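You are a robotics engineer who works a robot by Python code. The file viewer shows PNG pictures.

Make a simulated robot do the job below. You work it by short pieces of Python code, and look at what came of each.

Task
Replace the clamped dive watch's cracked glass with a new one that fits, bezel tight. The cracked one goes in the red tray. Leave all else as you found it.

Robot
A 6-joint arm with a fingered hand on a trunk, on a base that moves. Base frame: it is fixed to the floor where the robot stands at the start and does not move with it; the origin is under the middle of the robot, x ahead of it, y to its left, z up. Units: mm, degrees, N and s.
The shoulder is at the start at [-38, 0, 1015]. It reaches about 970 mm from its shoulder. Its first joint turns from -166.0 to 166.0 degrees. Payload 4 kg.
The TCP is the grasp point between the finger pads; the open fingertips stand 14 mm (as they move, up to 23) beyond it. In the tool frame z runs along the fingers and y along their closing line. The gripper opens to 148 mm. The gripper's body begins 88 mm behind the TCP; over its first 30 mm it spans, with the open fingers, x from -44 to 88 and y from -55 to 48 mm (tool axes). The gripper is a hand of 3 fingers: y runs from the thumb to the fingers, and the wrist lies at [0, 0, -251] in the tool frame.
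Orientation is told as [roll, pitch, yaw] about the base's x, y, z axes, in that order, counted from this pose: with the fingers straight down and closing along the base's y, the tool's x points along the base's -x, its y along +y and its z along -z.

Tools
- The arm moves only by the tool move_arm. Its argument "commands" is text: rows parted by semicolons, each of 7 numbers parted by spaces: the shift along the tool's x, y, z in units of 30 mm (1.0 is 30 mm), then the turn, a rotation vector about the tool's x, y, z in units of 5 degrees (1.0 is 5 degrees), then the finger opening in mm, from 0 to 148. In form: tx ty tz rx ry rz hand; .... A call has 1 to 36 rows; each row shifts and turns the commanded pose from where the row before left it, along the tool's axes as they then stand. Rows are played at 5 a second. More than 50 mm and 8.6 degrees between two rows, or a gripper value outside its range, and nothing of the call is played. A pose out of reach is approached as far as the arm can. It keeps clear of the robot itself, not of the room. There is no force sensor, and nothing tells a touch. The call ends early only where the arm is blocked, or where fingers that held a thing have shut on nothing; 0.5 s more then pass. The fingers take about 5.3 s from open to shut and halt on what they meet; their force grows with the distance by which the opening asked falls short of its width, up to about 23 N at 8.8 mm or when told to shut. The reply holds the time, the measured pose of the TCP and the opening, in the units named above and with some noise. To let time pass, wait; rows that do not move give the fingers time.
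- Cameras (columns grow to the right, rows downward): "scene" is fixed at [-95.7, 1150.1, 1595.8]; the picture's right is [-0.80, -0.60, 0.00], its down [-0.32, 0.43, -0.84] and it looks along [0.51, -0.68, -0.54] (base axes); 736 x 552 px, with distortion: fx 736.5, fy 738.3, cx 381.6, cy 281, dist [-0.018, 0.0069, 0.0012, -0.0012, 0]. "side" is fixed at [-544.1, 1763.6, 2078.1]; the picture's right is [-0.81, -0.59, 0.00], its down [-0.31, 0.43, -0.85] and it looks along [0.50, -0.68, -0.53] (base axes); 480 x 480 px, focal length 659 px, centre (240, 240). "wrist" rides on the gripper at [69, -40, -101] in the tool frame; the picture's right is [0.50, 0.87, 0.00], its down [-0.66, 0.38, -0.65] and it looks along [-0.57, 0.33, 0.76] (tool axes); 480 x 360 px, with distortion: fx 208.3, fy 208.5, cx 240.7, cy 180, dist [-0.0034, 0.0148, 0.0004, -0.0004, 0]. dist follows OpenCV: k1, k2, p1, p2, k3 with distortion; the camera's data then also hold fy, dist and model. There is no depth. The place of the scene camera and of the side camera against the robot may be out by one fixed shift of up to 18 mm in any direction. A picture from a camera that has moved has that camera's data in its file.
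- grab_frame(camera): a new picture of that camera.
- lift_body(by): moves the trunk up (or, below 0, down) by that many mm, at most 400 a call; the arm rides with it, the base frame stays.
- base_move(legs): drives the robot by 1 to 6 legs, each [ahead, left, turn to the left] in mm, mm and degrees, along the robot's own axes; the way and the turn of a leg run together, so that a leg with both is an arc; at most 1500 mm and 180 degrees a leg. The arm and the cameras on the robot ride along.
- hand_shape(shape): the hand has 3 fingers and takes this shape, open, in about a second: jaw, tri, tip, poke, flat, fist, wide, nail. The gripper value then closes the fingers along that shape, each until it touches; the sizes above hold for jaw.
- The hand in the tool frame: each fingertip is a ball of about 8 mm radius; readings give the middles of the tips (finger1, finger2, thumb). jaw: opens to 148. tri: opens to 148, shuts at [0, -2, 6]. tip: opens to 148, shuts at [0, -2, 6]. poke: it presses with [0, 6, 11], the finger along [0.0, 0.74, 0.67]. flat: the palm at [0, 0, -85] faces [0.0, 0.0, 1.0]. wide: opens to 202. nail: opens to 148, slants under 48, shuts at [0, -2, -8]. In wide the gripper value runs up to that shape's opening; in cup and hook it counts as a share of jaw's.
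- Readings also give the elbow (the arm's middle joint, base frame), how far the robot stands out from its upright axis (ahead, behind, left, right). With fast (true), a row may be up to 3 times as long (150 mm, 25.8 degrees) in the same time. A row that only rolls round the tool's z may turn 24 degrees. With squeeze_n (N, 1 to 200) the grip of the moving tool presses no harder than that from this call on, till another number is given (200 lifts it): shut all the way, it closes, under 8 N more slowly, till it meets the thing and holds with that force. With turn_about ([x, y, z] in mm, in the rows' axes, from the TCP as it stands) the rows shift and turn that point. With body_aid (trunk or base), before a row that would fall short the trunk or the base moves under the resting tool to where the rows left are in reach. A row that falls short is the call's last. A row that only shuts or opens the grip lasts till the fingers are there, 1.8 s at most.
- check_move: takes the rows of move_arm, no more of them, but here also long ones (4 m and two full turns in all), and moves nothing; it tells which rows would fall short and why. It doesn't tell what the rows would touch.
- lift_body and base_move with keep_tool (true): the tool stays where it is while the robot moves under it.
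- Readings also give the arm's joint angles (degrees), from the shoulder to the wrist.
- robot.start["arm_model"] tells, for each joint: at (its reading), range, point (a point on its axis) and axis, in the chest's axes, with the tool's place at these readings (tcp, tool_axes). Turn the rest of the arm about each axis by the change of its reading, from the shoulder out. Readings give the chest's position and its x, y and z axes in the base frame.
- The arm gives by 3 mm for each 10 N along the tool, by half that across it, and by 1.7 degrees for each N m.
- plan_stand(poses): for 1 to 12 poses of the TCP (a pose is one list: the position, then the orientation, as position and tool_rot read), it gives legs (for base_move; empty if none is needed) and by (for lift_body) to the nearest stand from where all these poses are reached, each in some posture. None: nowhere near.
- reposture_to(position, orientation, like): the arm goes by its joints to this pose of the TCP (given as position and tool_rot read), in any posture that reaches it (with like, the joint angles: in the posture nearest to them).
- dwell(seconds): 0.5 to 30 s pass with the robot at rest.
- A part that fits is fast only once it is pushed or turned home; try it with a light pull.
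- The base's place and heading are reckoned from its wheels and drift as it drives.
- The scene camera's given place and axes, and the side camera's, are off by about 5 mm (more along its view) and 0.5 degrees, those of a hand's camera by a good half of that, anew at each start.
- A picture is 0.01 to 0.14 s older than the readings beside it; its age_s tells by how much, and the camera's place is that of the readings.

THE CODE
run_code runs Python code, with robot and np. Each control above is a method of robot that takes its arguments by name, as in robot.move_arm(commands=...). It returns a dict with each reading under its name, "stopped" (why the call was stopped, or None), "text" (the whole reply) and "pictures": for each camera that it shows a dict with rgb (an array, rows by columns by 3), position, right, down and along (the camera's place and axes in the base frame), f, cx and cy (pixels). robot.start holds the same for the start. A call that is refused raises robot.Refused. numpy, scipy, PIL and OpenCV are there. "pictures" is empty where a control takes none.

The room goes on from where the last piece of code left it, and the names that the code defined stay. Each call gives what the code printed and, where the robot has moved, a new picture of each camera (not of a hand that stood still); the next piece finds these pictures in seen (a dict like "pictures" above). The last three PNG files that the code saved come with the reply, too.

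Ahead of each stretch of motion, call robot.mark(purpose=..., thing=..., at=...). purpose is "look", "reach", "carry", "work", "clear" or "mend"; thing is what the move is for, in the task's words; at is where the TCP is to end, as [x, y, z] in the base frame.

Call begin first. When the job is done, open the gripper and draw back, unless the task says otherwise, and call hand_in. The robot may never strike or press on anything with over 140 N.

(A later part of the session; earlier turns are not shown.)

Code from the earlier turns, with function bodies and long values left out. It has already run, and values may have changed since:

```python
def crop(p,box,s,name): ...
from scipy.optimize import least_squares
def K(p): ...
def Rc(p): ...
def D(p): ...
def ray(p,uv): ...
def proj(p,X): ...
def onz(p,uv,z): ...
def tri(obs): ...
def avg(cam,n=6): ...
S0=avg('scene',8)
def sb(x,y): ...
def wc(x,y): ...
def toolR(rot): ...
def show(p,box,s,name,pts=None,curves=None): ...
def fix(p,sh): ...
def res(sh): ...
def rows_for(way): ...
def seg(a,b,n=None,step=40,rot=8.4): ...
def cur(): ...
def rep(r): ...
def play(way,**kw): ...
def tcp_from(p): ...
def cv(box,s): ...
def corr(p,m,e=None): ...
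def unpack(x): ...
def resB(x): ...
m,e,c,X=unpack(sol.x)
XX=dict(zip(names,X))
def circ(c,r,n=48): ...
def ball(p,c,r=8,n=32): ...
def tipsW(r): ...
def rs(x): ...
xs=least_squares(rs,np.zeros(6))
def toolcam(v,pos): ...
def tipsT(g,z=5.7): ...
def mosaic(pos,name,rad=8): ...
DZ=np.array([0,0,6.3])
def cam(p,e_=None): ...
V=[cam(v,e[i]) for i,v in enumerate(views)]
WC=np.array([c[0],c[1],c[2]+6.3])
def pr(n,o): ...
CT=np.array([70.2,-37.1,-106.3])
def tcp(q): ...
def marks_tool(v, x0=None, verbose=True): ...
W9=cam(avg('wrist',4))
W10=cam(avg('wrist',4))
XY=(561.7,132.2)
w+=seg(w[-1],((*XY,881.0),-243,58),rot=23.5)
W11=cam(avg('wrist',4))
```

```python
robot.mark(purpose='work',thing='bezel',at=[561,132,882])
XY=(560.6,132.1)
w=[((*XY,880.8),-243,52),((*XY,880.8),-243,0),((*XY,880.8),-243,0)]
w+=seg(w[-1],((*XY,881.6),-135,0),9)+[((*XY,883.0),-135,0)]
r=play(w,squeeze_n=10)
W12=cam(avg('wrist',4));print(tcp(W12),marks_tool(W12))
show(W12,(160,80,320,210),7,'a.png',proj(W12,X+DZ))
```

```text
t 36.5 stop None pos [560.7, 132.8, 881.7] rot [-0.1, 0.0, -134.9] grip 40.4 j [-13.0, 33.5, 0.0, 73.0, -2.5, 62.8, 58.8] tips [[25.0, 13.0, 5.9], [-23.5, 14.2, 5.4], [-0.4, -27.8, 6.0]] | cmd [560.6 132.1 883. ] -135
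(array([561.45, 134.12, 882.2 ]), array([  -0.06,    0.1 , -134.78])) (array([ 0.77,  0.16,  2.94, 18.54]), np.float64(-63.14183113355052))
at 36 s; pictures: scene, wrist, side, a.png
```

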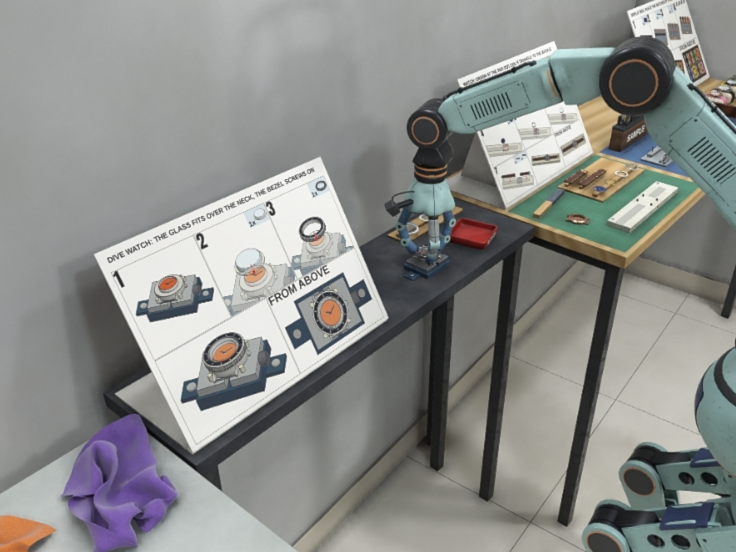

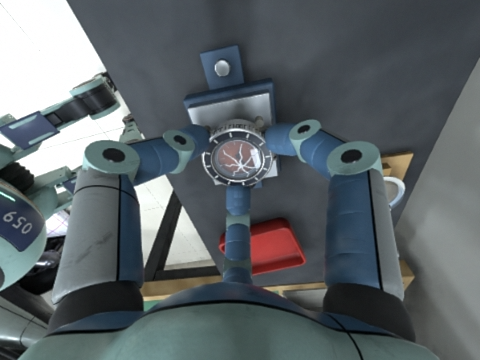

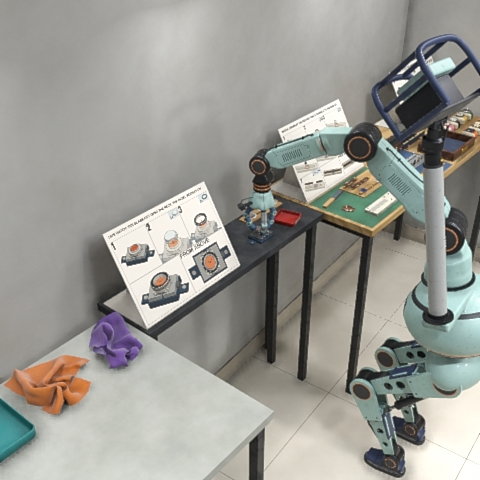

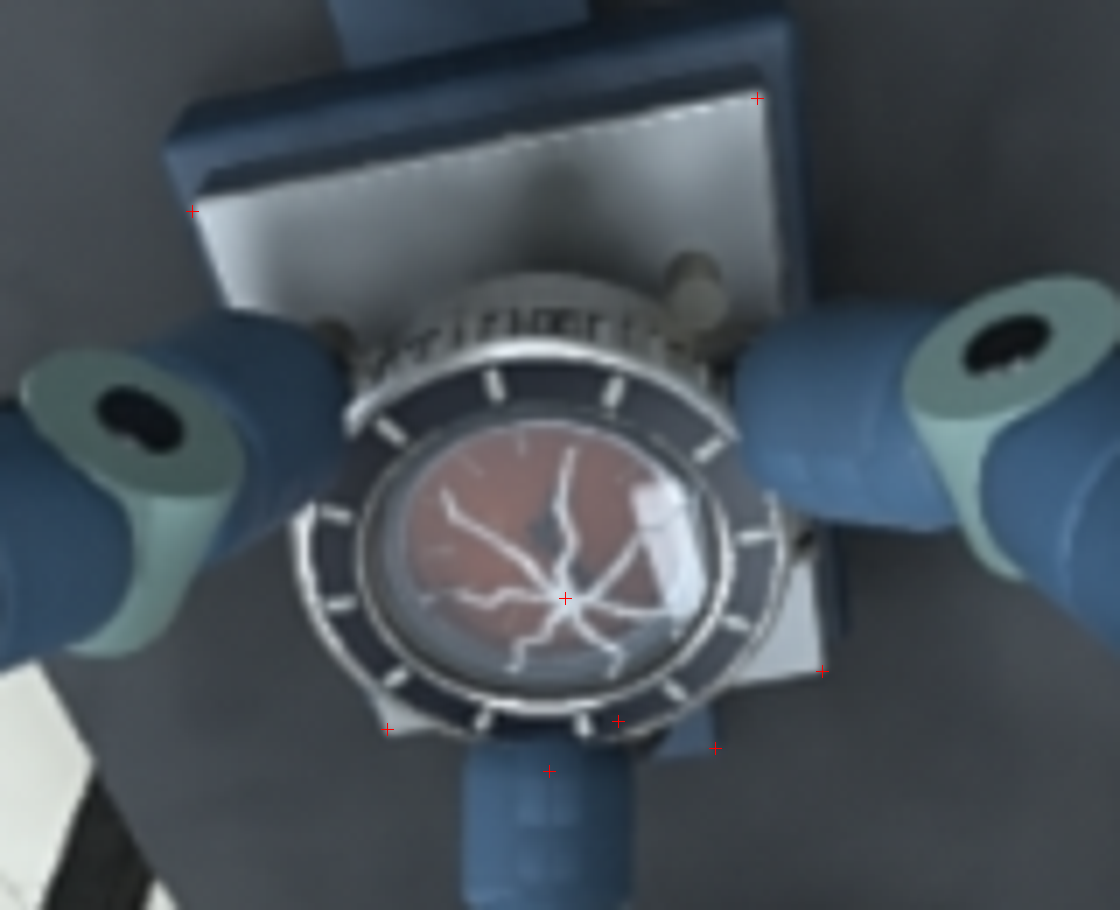

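```python
w=seg(cur(),((*XY,883.6),-15,0),10)+[((*XY,884.8),-5,0)]
r=play(w)
W13=cam(avg('wrist',4));print(tcp(W13),marks_tool(W13))
show(W13,(160,70,320,200),7,'a.png',proj(W13,X+DZ))
```

```text
t 39.1 stop None pos [561.9, 132.7, 884.6] rot [0.1, -0.4, -4.9] grip 40.3 j [-13.2, 33.2, 0.0, 73.1, -2.8, 62.7, -71.0] tips [[25.3, 14.0, 6.1], [-23.2, 15.1, 6.2], [-0.4, -27.8, 6.0]] | cmd [560.6 132.1 884.8] -5
(array([561.47, 132.2 , 884.36]), array([ 0.25, -0.28, -4.86])) (array([ 0.36,  0.78,  2.59, 18.25]), np.float64(-87.41290894447269))
at 39 s; pictures: scene, wrist, side, a.png
```

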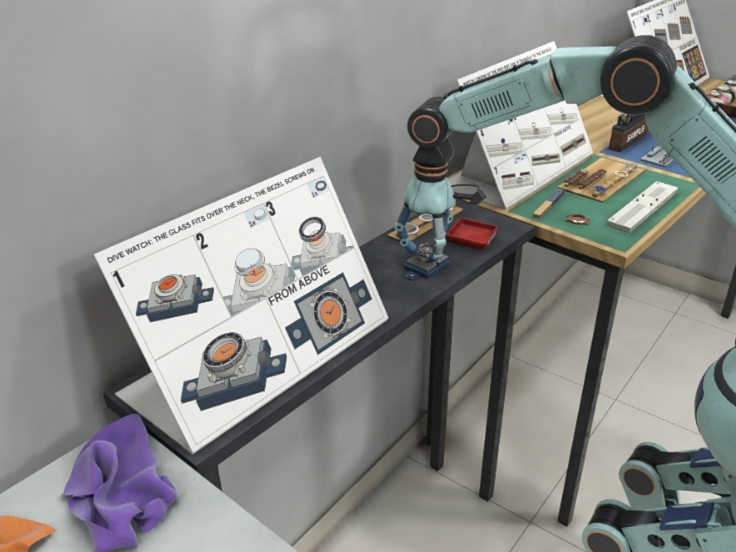

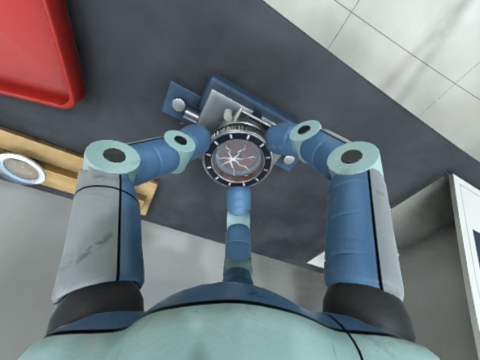

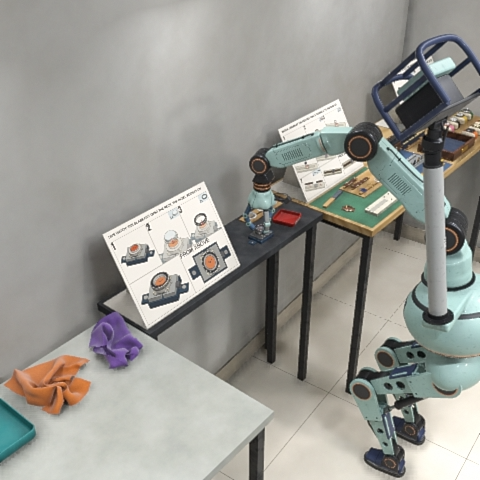

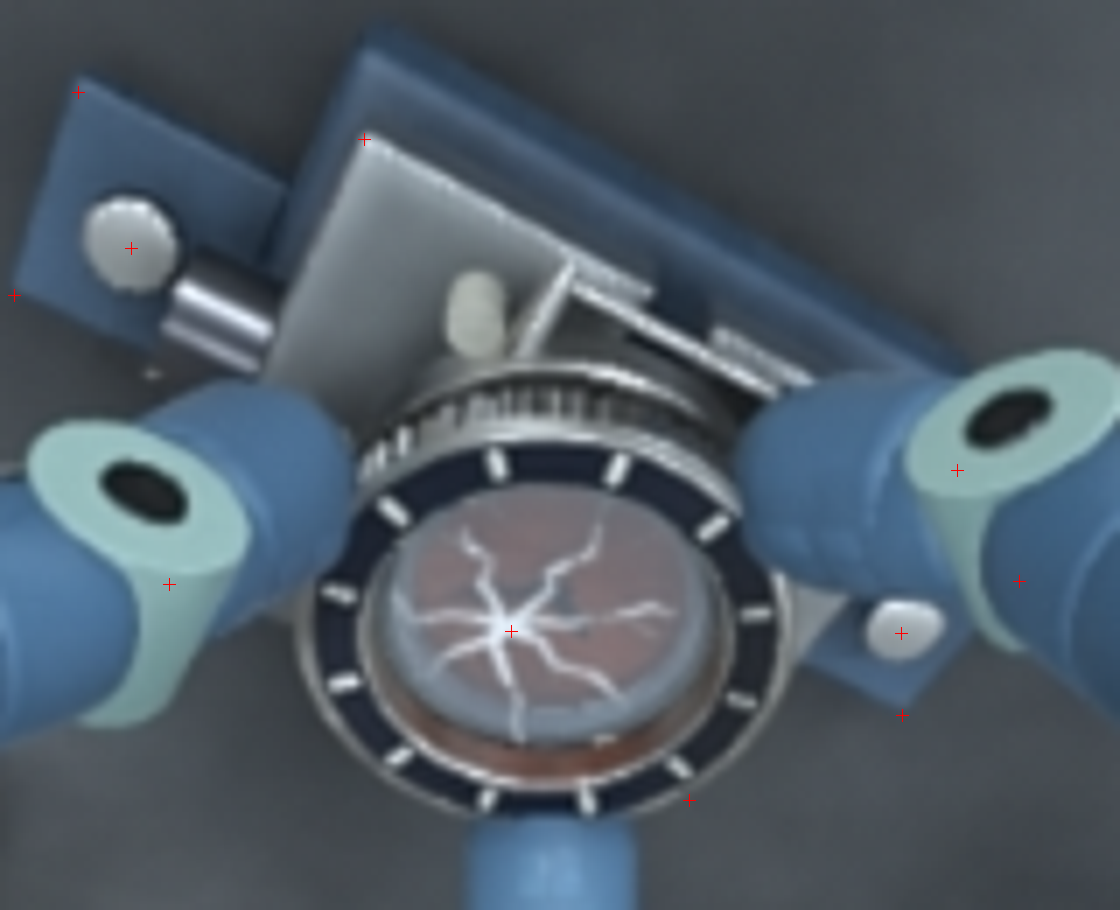

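```python
BZ=(634,200)
robot.mark(purpose='carry',thing='bezel',at=[*BZ,855])
w=[((*XY,888),-5,0),((*XY,894),-5,0),((*XY,902),-5,0),((566,137,911),-5,0),((585,155,914),-5,0),((610,178,908),-5,0),((629,195,893),-5,0),((*BZ,876),-5,0),((*BZ,865),-5,0),((*BZ,860),-5,0)]
r=play(w)
W14=cam(avg('wrist',4));S14=avg('scene',6);print(tcp(W14),marks_tool(W14))
mt=marks_tool(W14)[0];q=toolcam(W14,CT)
show(W14,(185,105,295,205),10,'a.png',None,[proj(q,circ(mt[:3]+[0,0,1],23)),proj(q,circ(mt[:3]+[0,0,9],23))])
show(S14,(340,205,470,295),8,'b.png')
```

```text
t 41.5 stop None pos [634.6, 199.4, 859.3] rot [0.0, 0.0, -4.9] grip 40.7 j [-17.3, 54.2, 0.0, 36.6, -3.4, 78.7, -67.3] tips [[24.3, 14.6, 6.5], [-24.8, 13.2, 6.0], [-0.4, -27.8, 6.0]] | cmd [634. 200. 860.] -5
(array([635.65, 201.54, 860.24]), array([-0.1 , -0.04, -4.84])) (array([ 0.01,  0.75,  2.82, 18.91]), np.float64(-80.69942112352028))
at 42 s; pictures: scene, wrist, side, a.png, b.png
```

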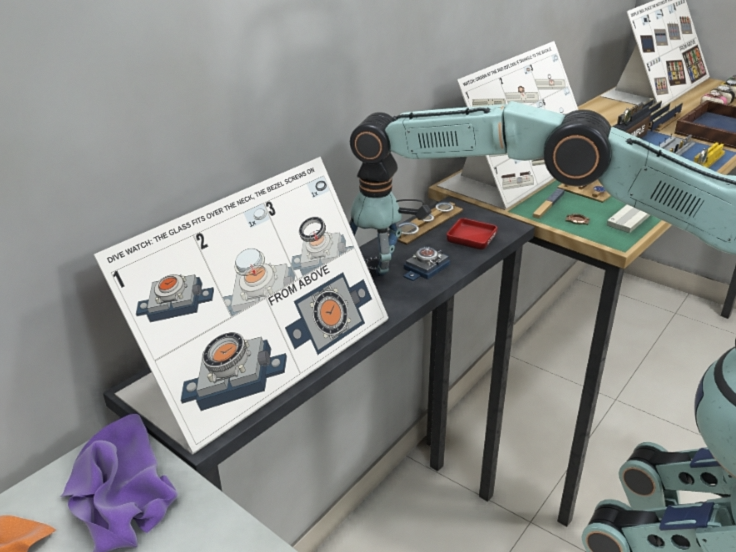

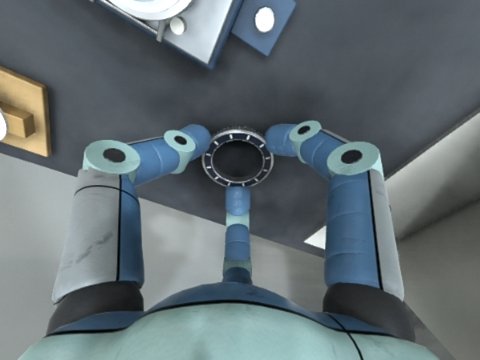

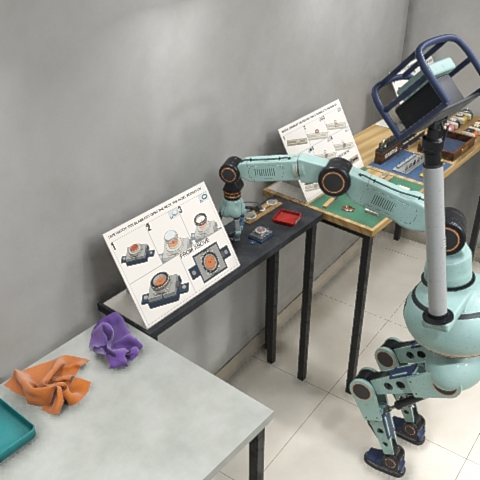

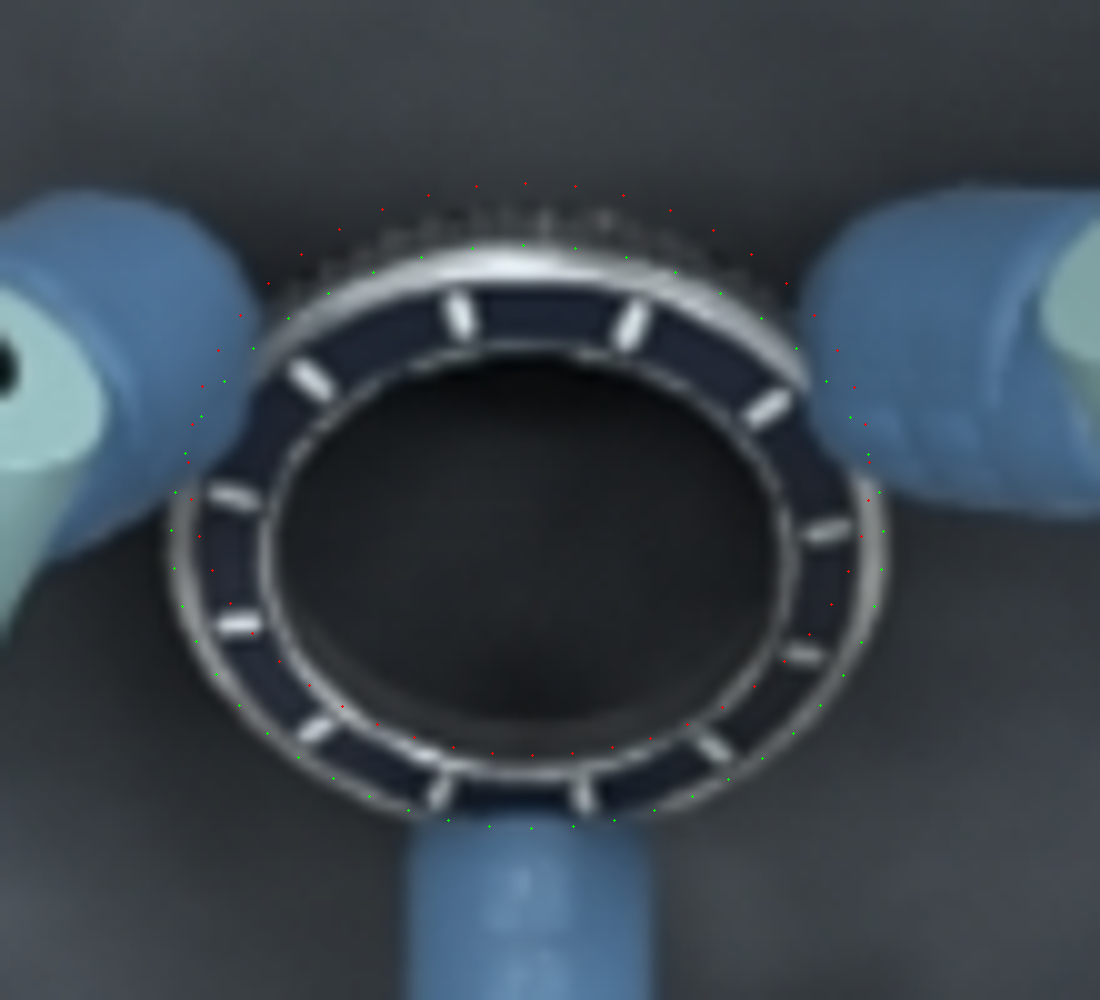

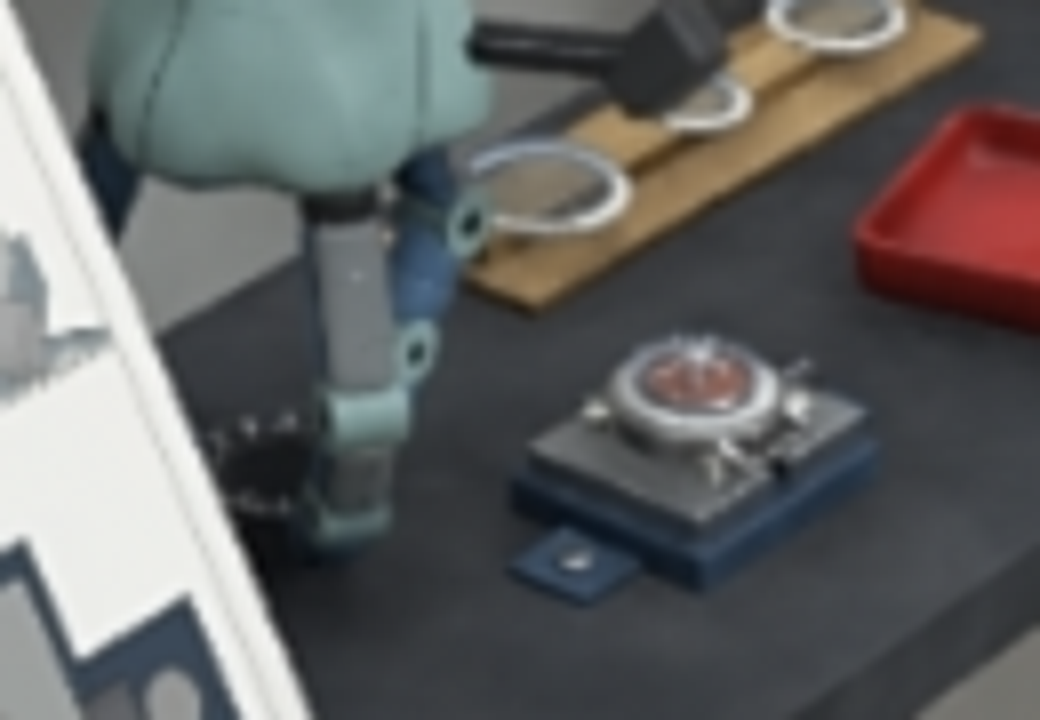

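```python
r=play([((*BZ,856),-5,0),((*BZ,853),-5,0)])
W15=cam(avg('wrist',4));print(tcp(W15),marks_tool(W15))
show(W15,(120,0,360,210),4.5,'a.png',proj(W15,X+DZ))
show(W14,(120,0,360,210),4.5,'b.png',proj(W14,X+DZ))
```

```text
t 42.1 stop None pos [633.1, 199.1, 854.4] rot [0.0, 0.0, -4.9] grip 40.8 j [-17.3, 54.1, 0.0, 37.4, -3.4, 77.8, -67.3] tips [[24.3, 14.6, 6.5], [-24.8, 13.2, 6.0], [-0.4, -27.8, 6.0]] | cmd [634. 200. 853.] -5
(array([635.64, 201.12, 856.06]), array([ 0.11, -0.18, -4.98])) (array([-0.08,  0.75,  2.81, 18.99]), np.float64(-83.32651059599961))
at 42 s; pictures: scene, wrist, side, a.png, b.png
```

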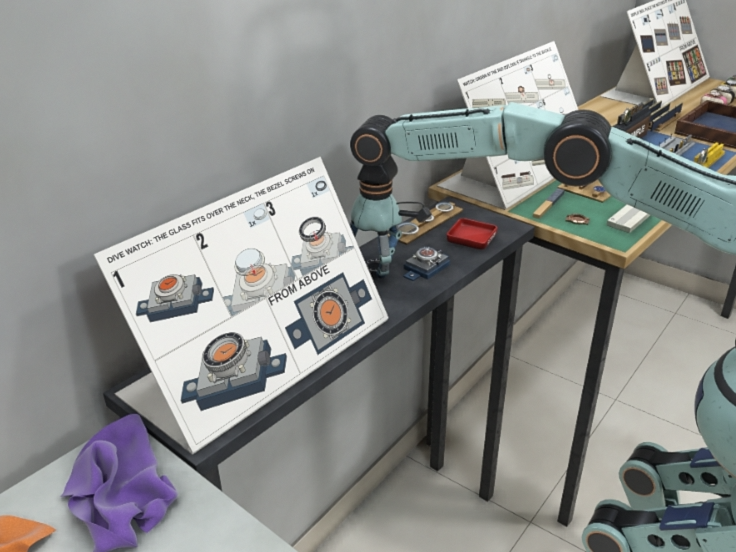

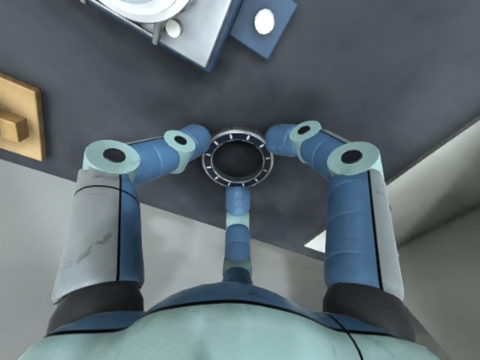

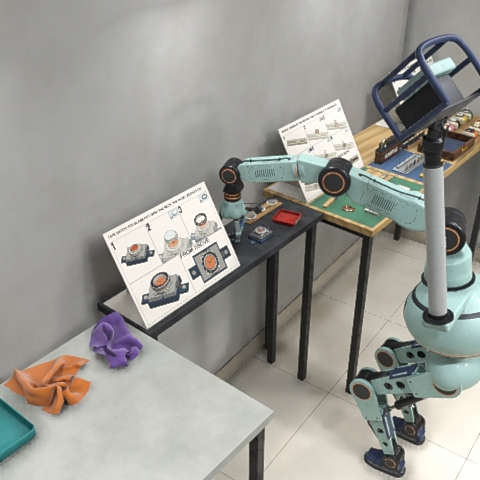

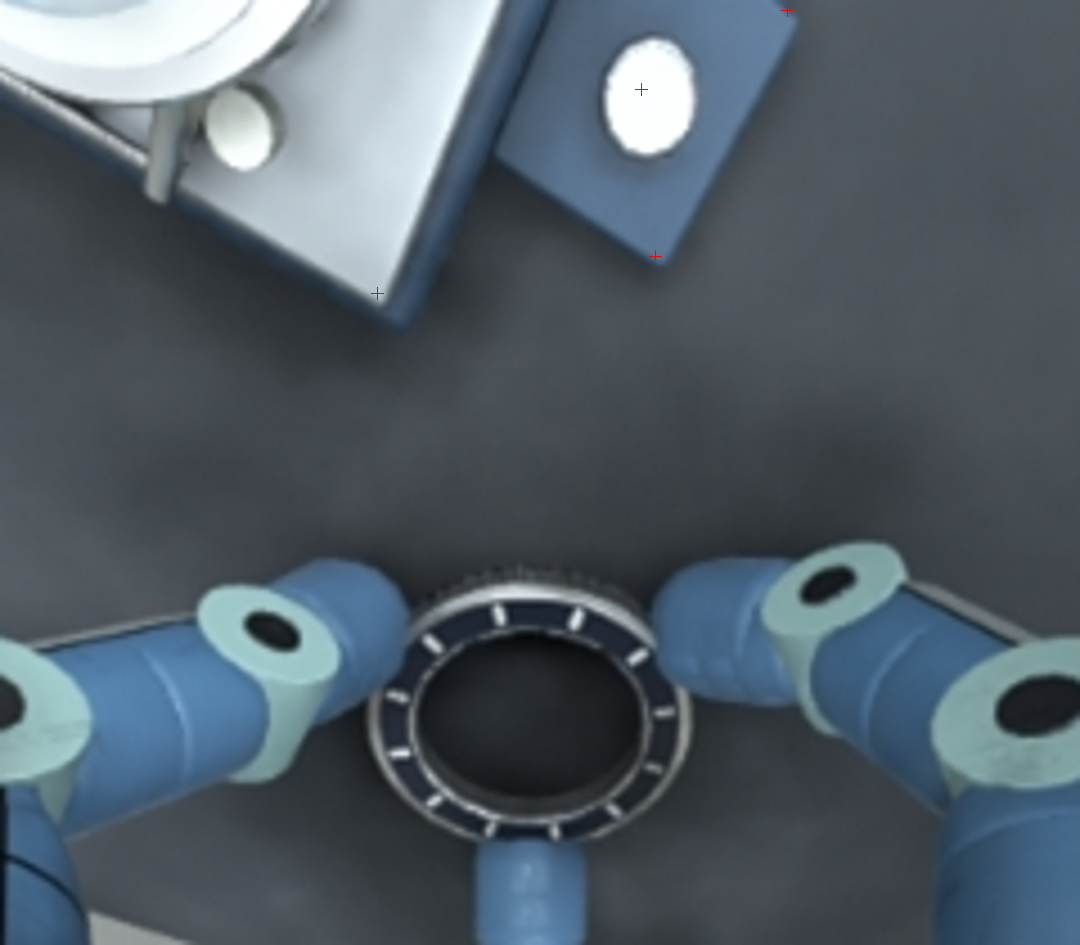

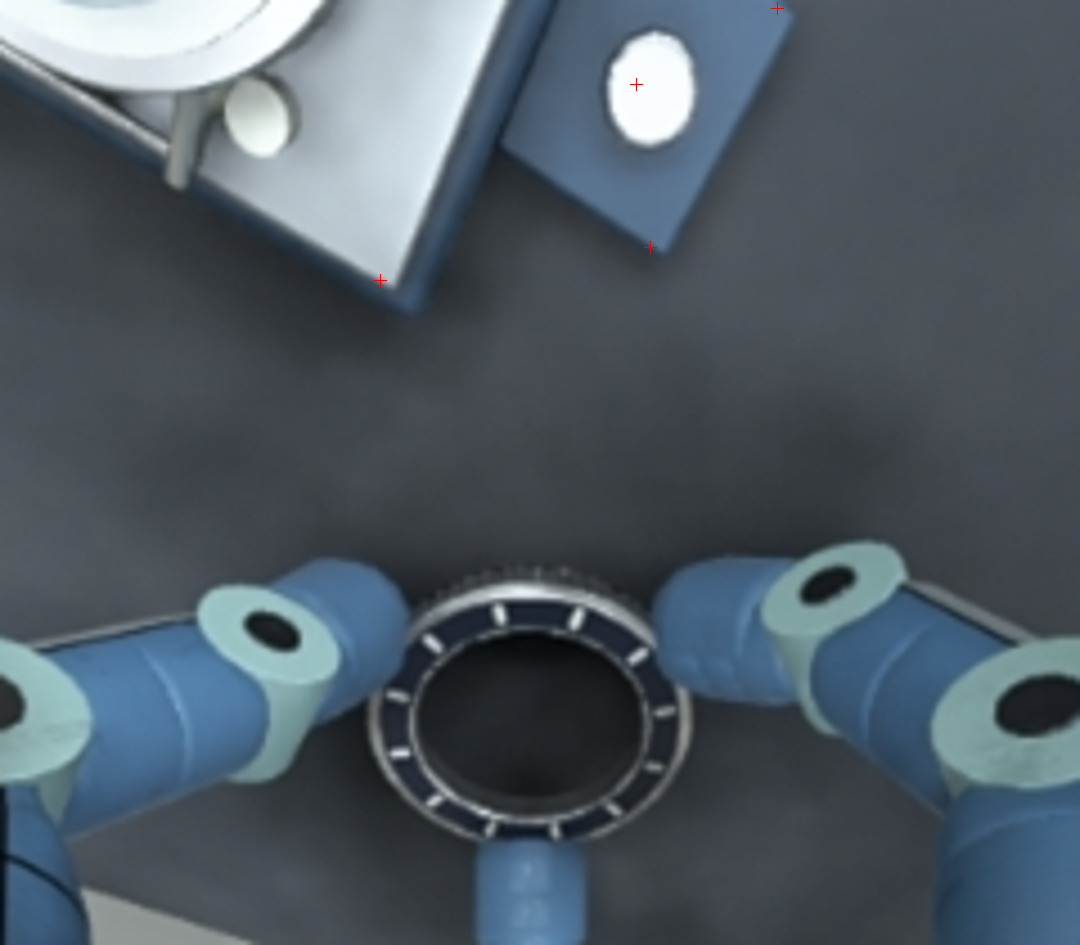

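```python
robot.mark(purpose='clear',thing='bezel',at=[*BZ,855])
r=play([((*BZ,854.7),-5,0),((*BZ,854.7),-5,55)])
W16=cam(avg('wrist',4));print(tcp(W16),marks_tool(W16,8))
show(W16,(120,0,360,210),4.5,'a.png',proj(W16,X+DZ))
# the cracked glass as seen in the scene camera
Sq=corr(avg('scene',6),xs.x);Sq['position']=Sq['position']+DZ
show(Sq,(385,195,465,285),11,'b.png')
```

```text
t 43.6 stop None pos [633.0, 199.1, 854.5] rot [0.0, 0.0, -4.9] grip 57.2 j [-17.3, 54.1, 0.0, 37.5, -3.4, 77.8, -67.3] tips [[31.8, 18.9, 5.8], [-33.0, 19.0, 6.6], [0.2, -36.3, 6.2]] | cmd [634.  200.  854.7] -5
(array([635.57, 201.08, 856.2 ]), array([ 0.09, -0.14, -4.99])) (array([ 0.08,  0.66,  8.57, 19.42]), np.float64(-88.04369611392175))
at 44 s; pictures: scene, wrist, side, a.png, b.png
```

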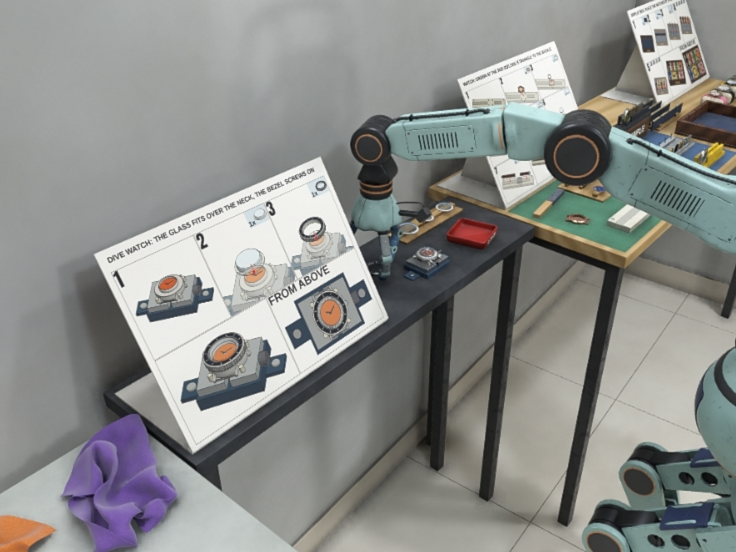

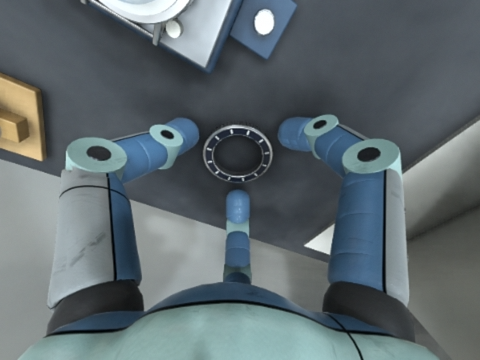

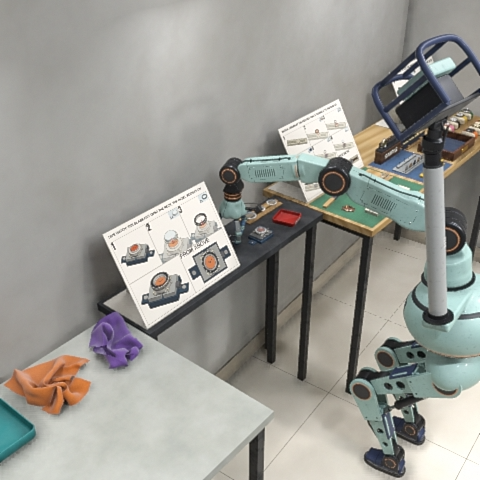

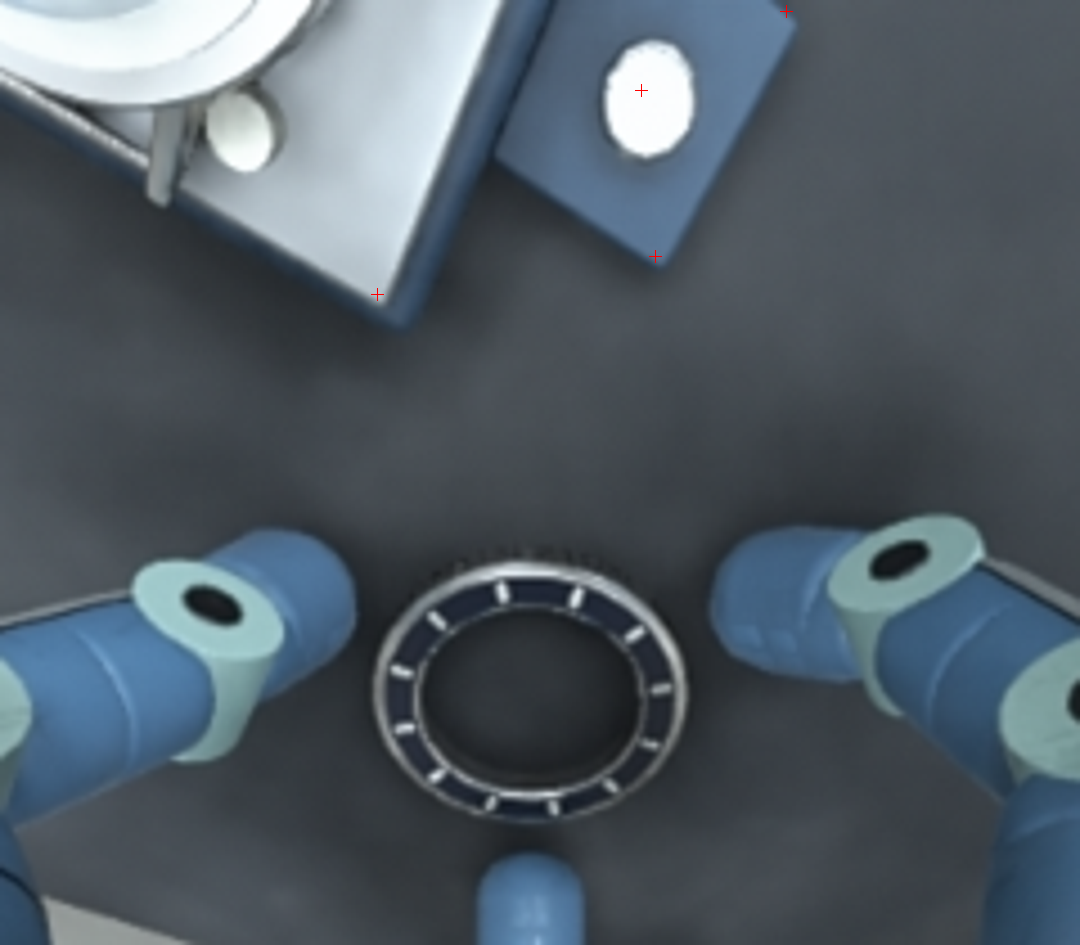

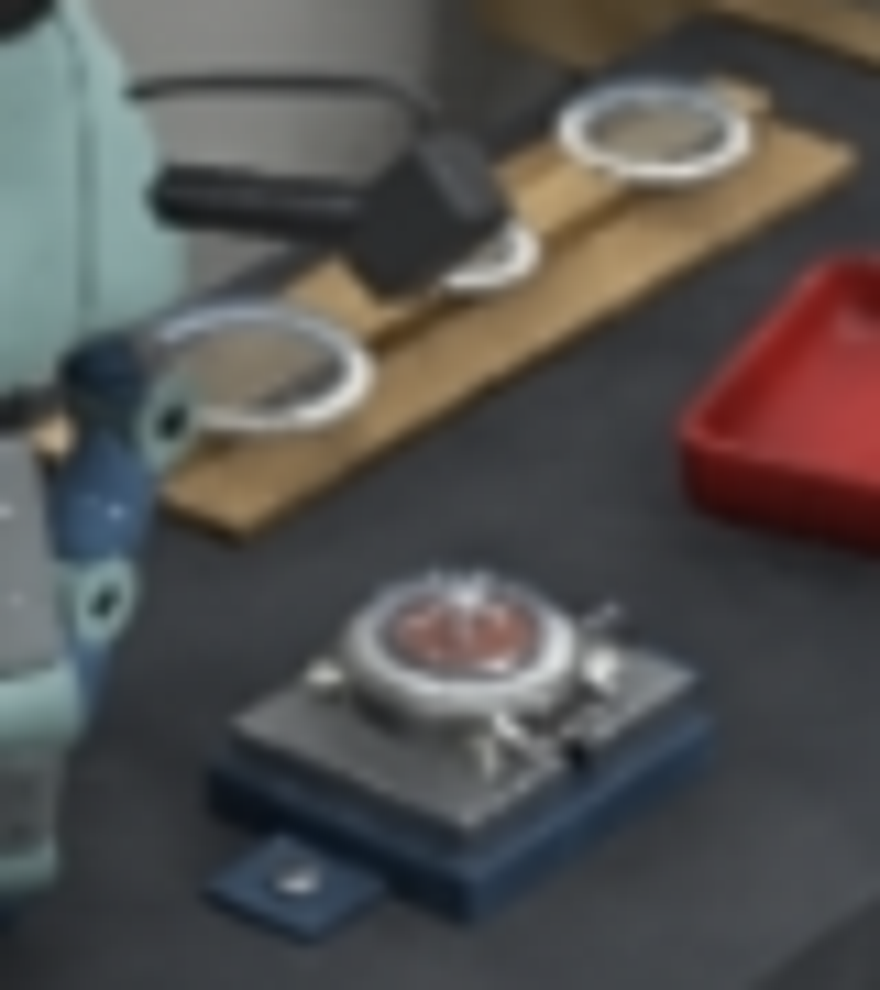

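```python
robot.mark(purpose='reach',thing='cracked glass',at=[561,132,882])
XY=(560.8,132.2)
w=[((*BZ,866),-5,55),((631,197,888),-3,55),((618,185,908),3,55),((596,165,918),10,52),((574,144,916),17,50),((563,134,909),23,48),((*XY,902),26,48)]
r=play(w)
W17=cam(avg('wrist',6));print(tcp(W17))
show(W17,(185,85,295,185),10,'a.png',proj(W17,X+DZ))
show(W14,(80,0,220,70),8,'b.png')
```

```text
t 45.5 stop None pos [561.1, 132.9, 902.3] rot [-0.2, 0.0, 25.8] grip 46.3 j [-13.4, 32.3, 0.0, 71.6, -2.9, 65.4, -101.5] tips [[26.8, 15.5, 5.5], [-26.8, 16.3, 5.9], [-0.2, -31.9, 5.3]] | cmd [560.8 132.2 902. ] 26
(array([561.48, 134.22, 902.2 ]), array([-0.04,  0.11, 25.88]))
at 45 s; pictures: scene, wrist, side, a.png, b.png
```

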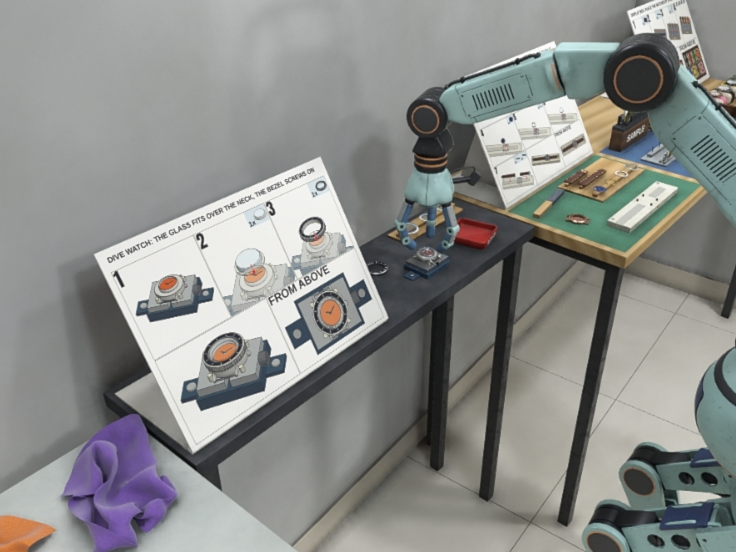

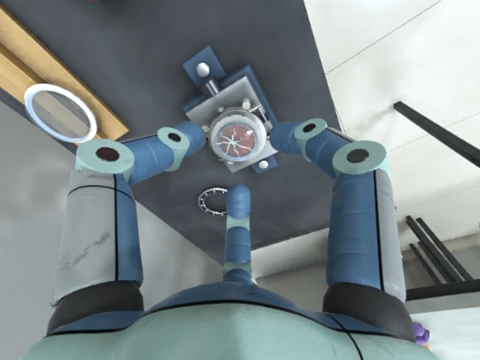

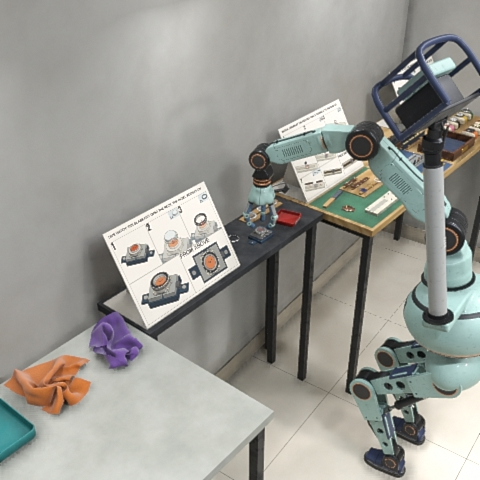

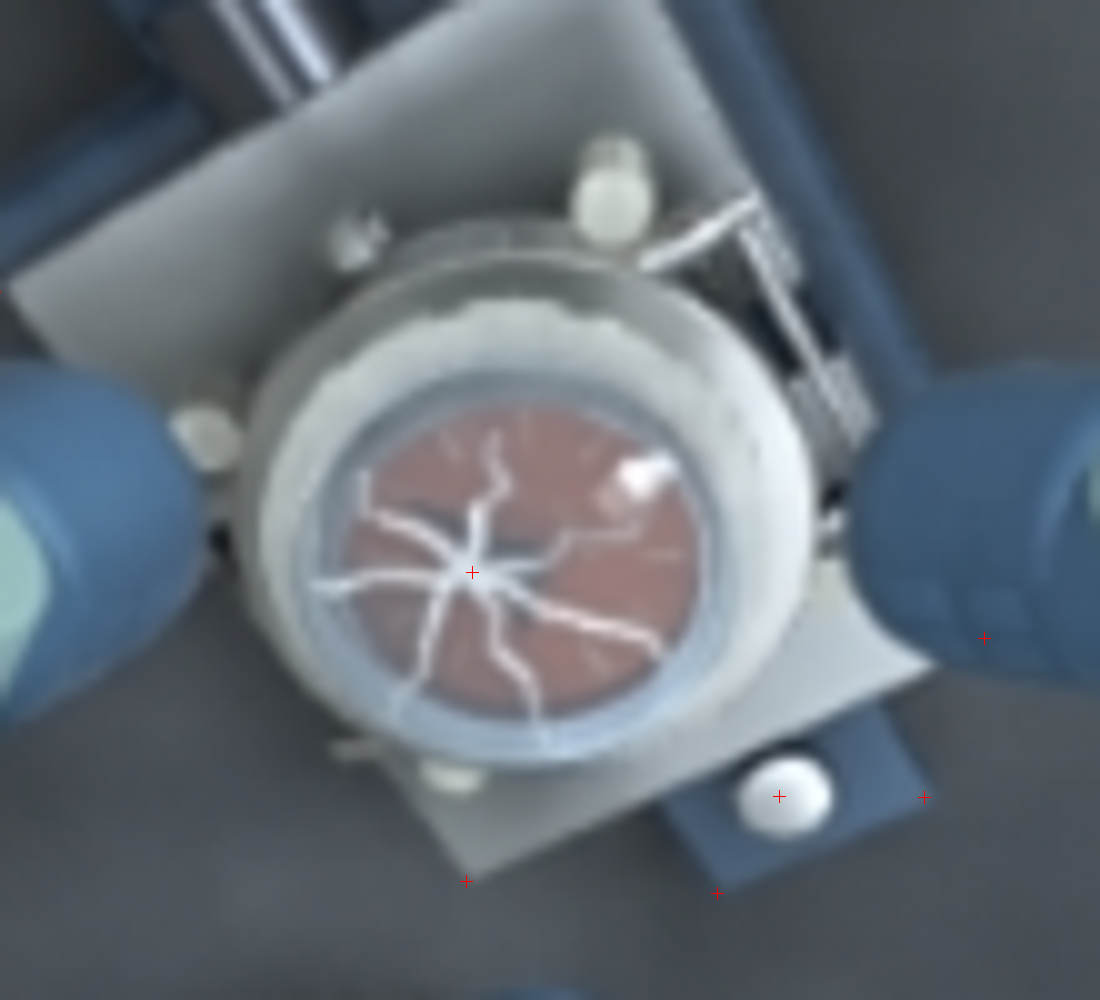

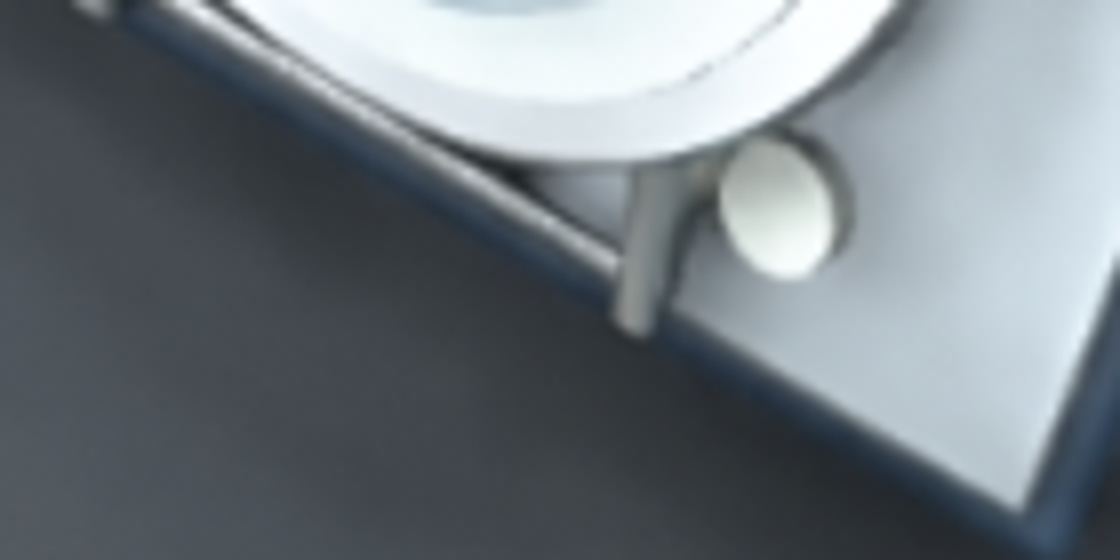

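```python
XW={n:XX[n]+DZ for n in XX}
def refine(q,obs):
    def f(x):
        p=corr(q,np.zeros(6),x);return np.r_[np.concatenate([(proj(p,XW[n])[0]-uv)/.3 for n,uv in obs.items()]),x[:3]/.8,x[3:]/.12]
    o=least_squares(f,np.zeros(6));print('refine',o.x,np.abs(o.fun).max());return corr(q,np.zeros(6),o.x)
c17=cv((185,85),10)
W17r=refine(W17,{'FR':c17(6,292),'FL':c17(472,884),'boltL':c17(785,797),'tLn':c17(934,795),'tLf':c17(724,893),'crack':c17(470,570)})
print(tcp(W17r))
def C_(z,r_):return circ([WC[0],WC[1],z],r_,60)
show(W17r,(200,100,275,170),15,'a.png',None,[proj(W17r,C_(870,21.5)),proj(W17r,C_(871.5,18.5)),proj(W17r,C_(876,15.3))])
show(W17r,(15,75,105,150),12,'b.png')
show(V[2],(350,50,430,150),11,'c.png')
# sizes in the scene picture
Sq0=corr(S0,xs.x);Sq0['position']=Sq0['position']+DZ
for n,(l,rr_) in {'big':((185,304),(343,302)),'small':((344,227),(448,226)),'mid':((459,153),(584,154))}.items():
    a_,b_=onz(Sq0,sb(*l),853),onz(Sq0,sb(*rr_),853);print(n,np.linalg.norm(a_-b_),(a_+b_)/2)
```

```text
refine [ 0.09 -0.03  0.18 -0.03  0.13 -0.01] 2.758088404035088
(array([561.79, 133.98, 902.35]), array([-0.14,  0.08, 25.79]))
big 46.77760015855482 [668.63  47.33 853.  ]
small 31.603438218549663 [663.95 -15.61 853.  ]
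mid 38.88587149636448 [659.38 -78.76 853.  ]
at 45 s; pictures: a.png, b.png, c.png
```

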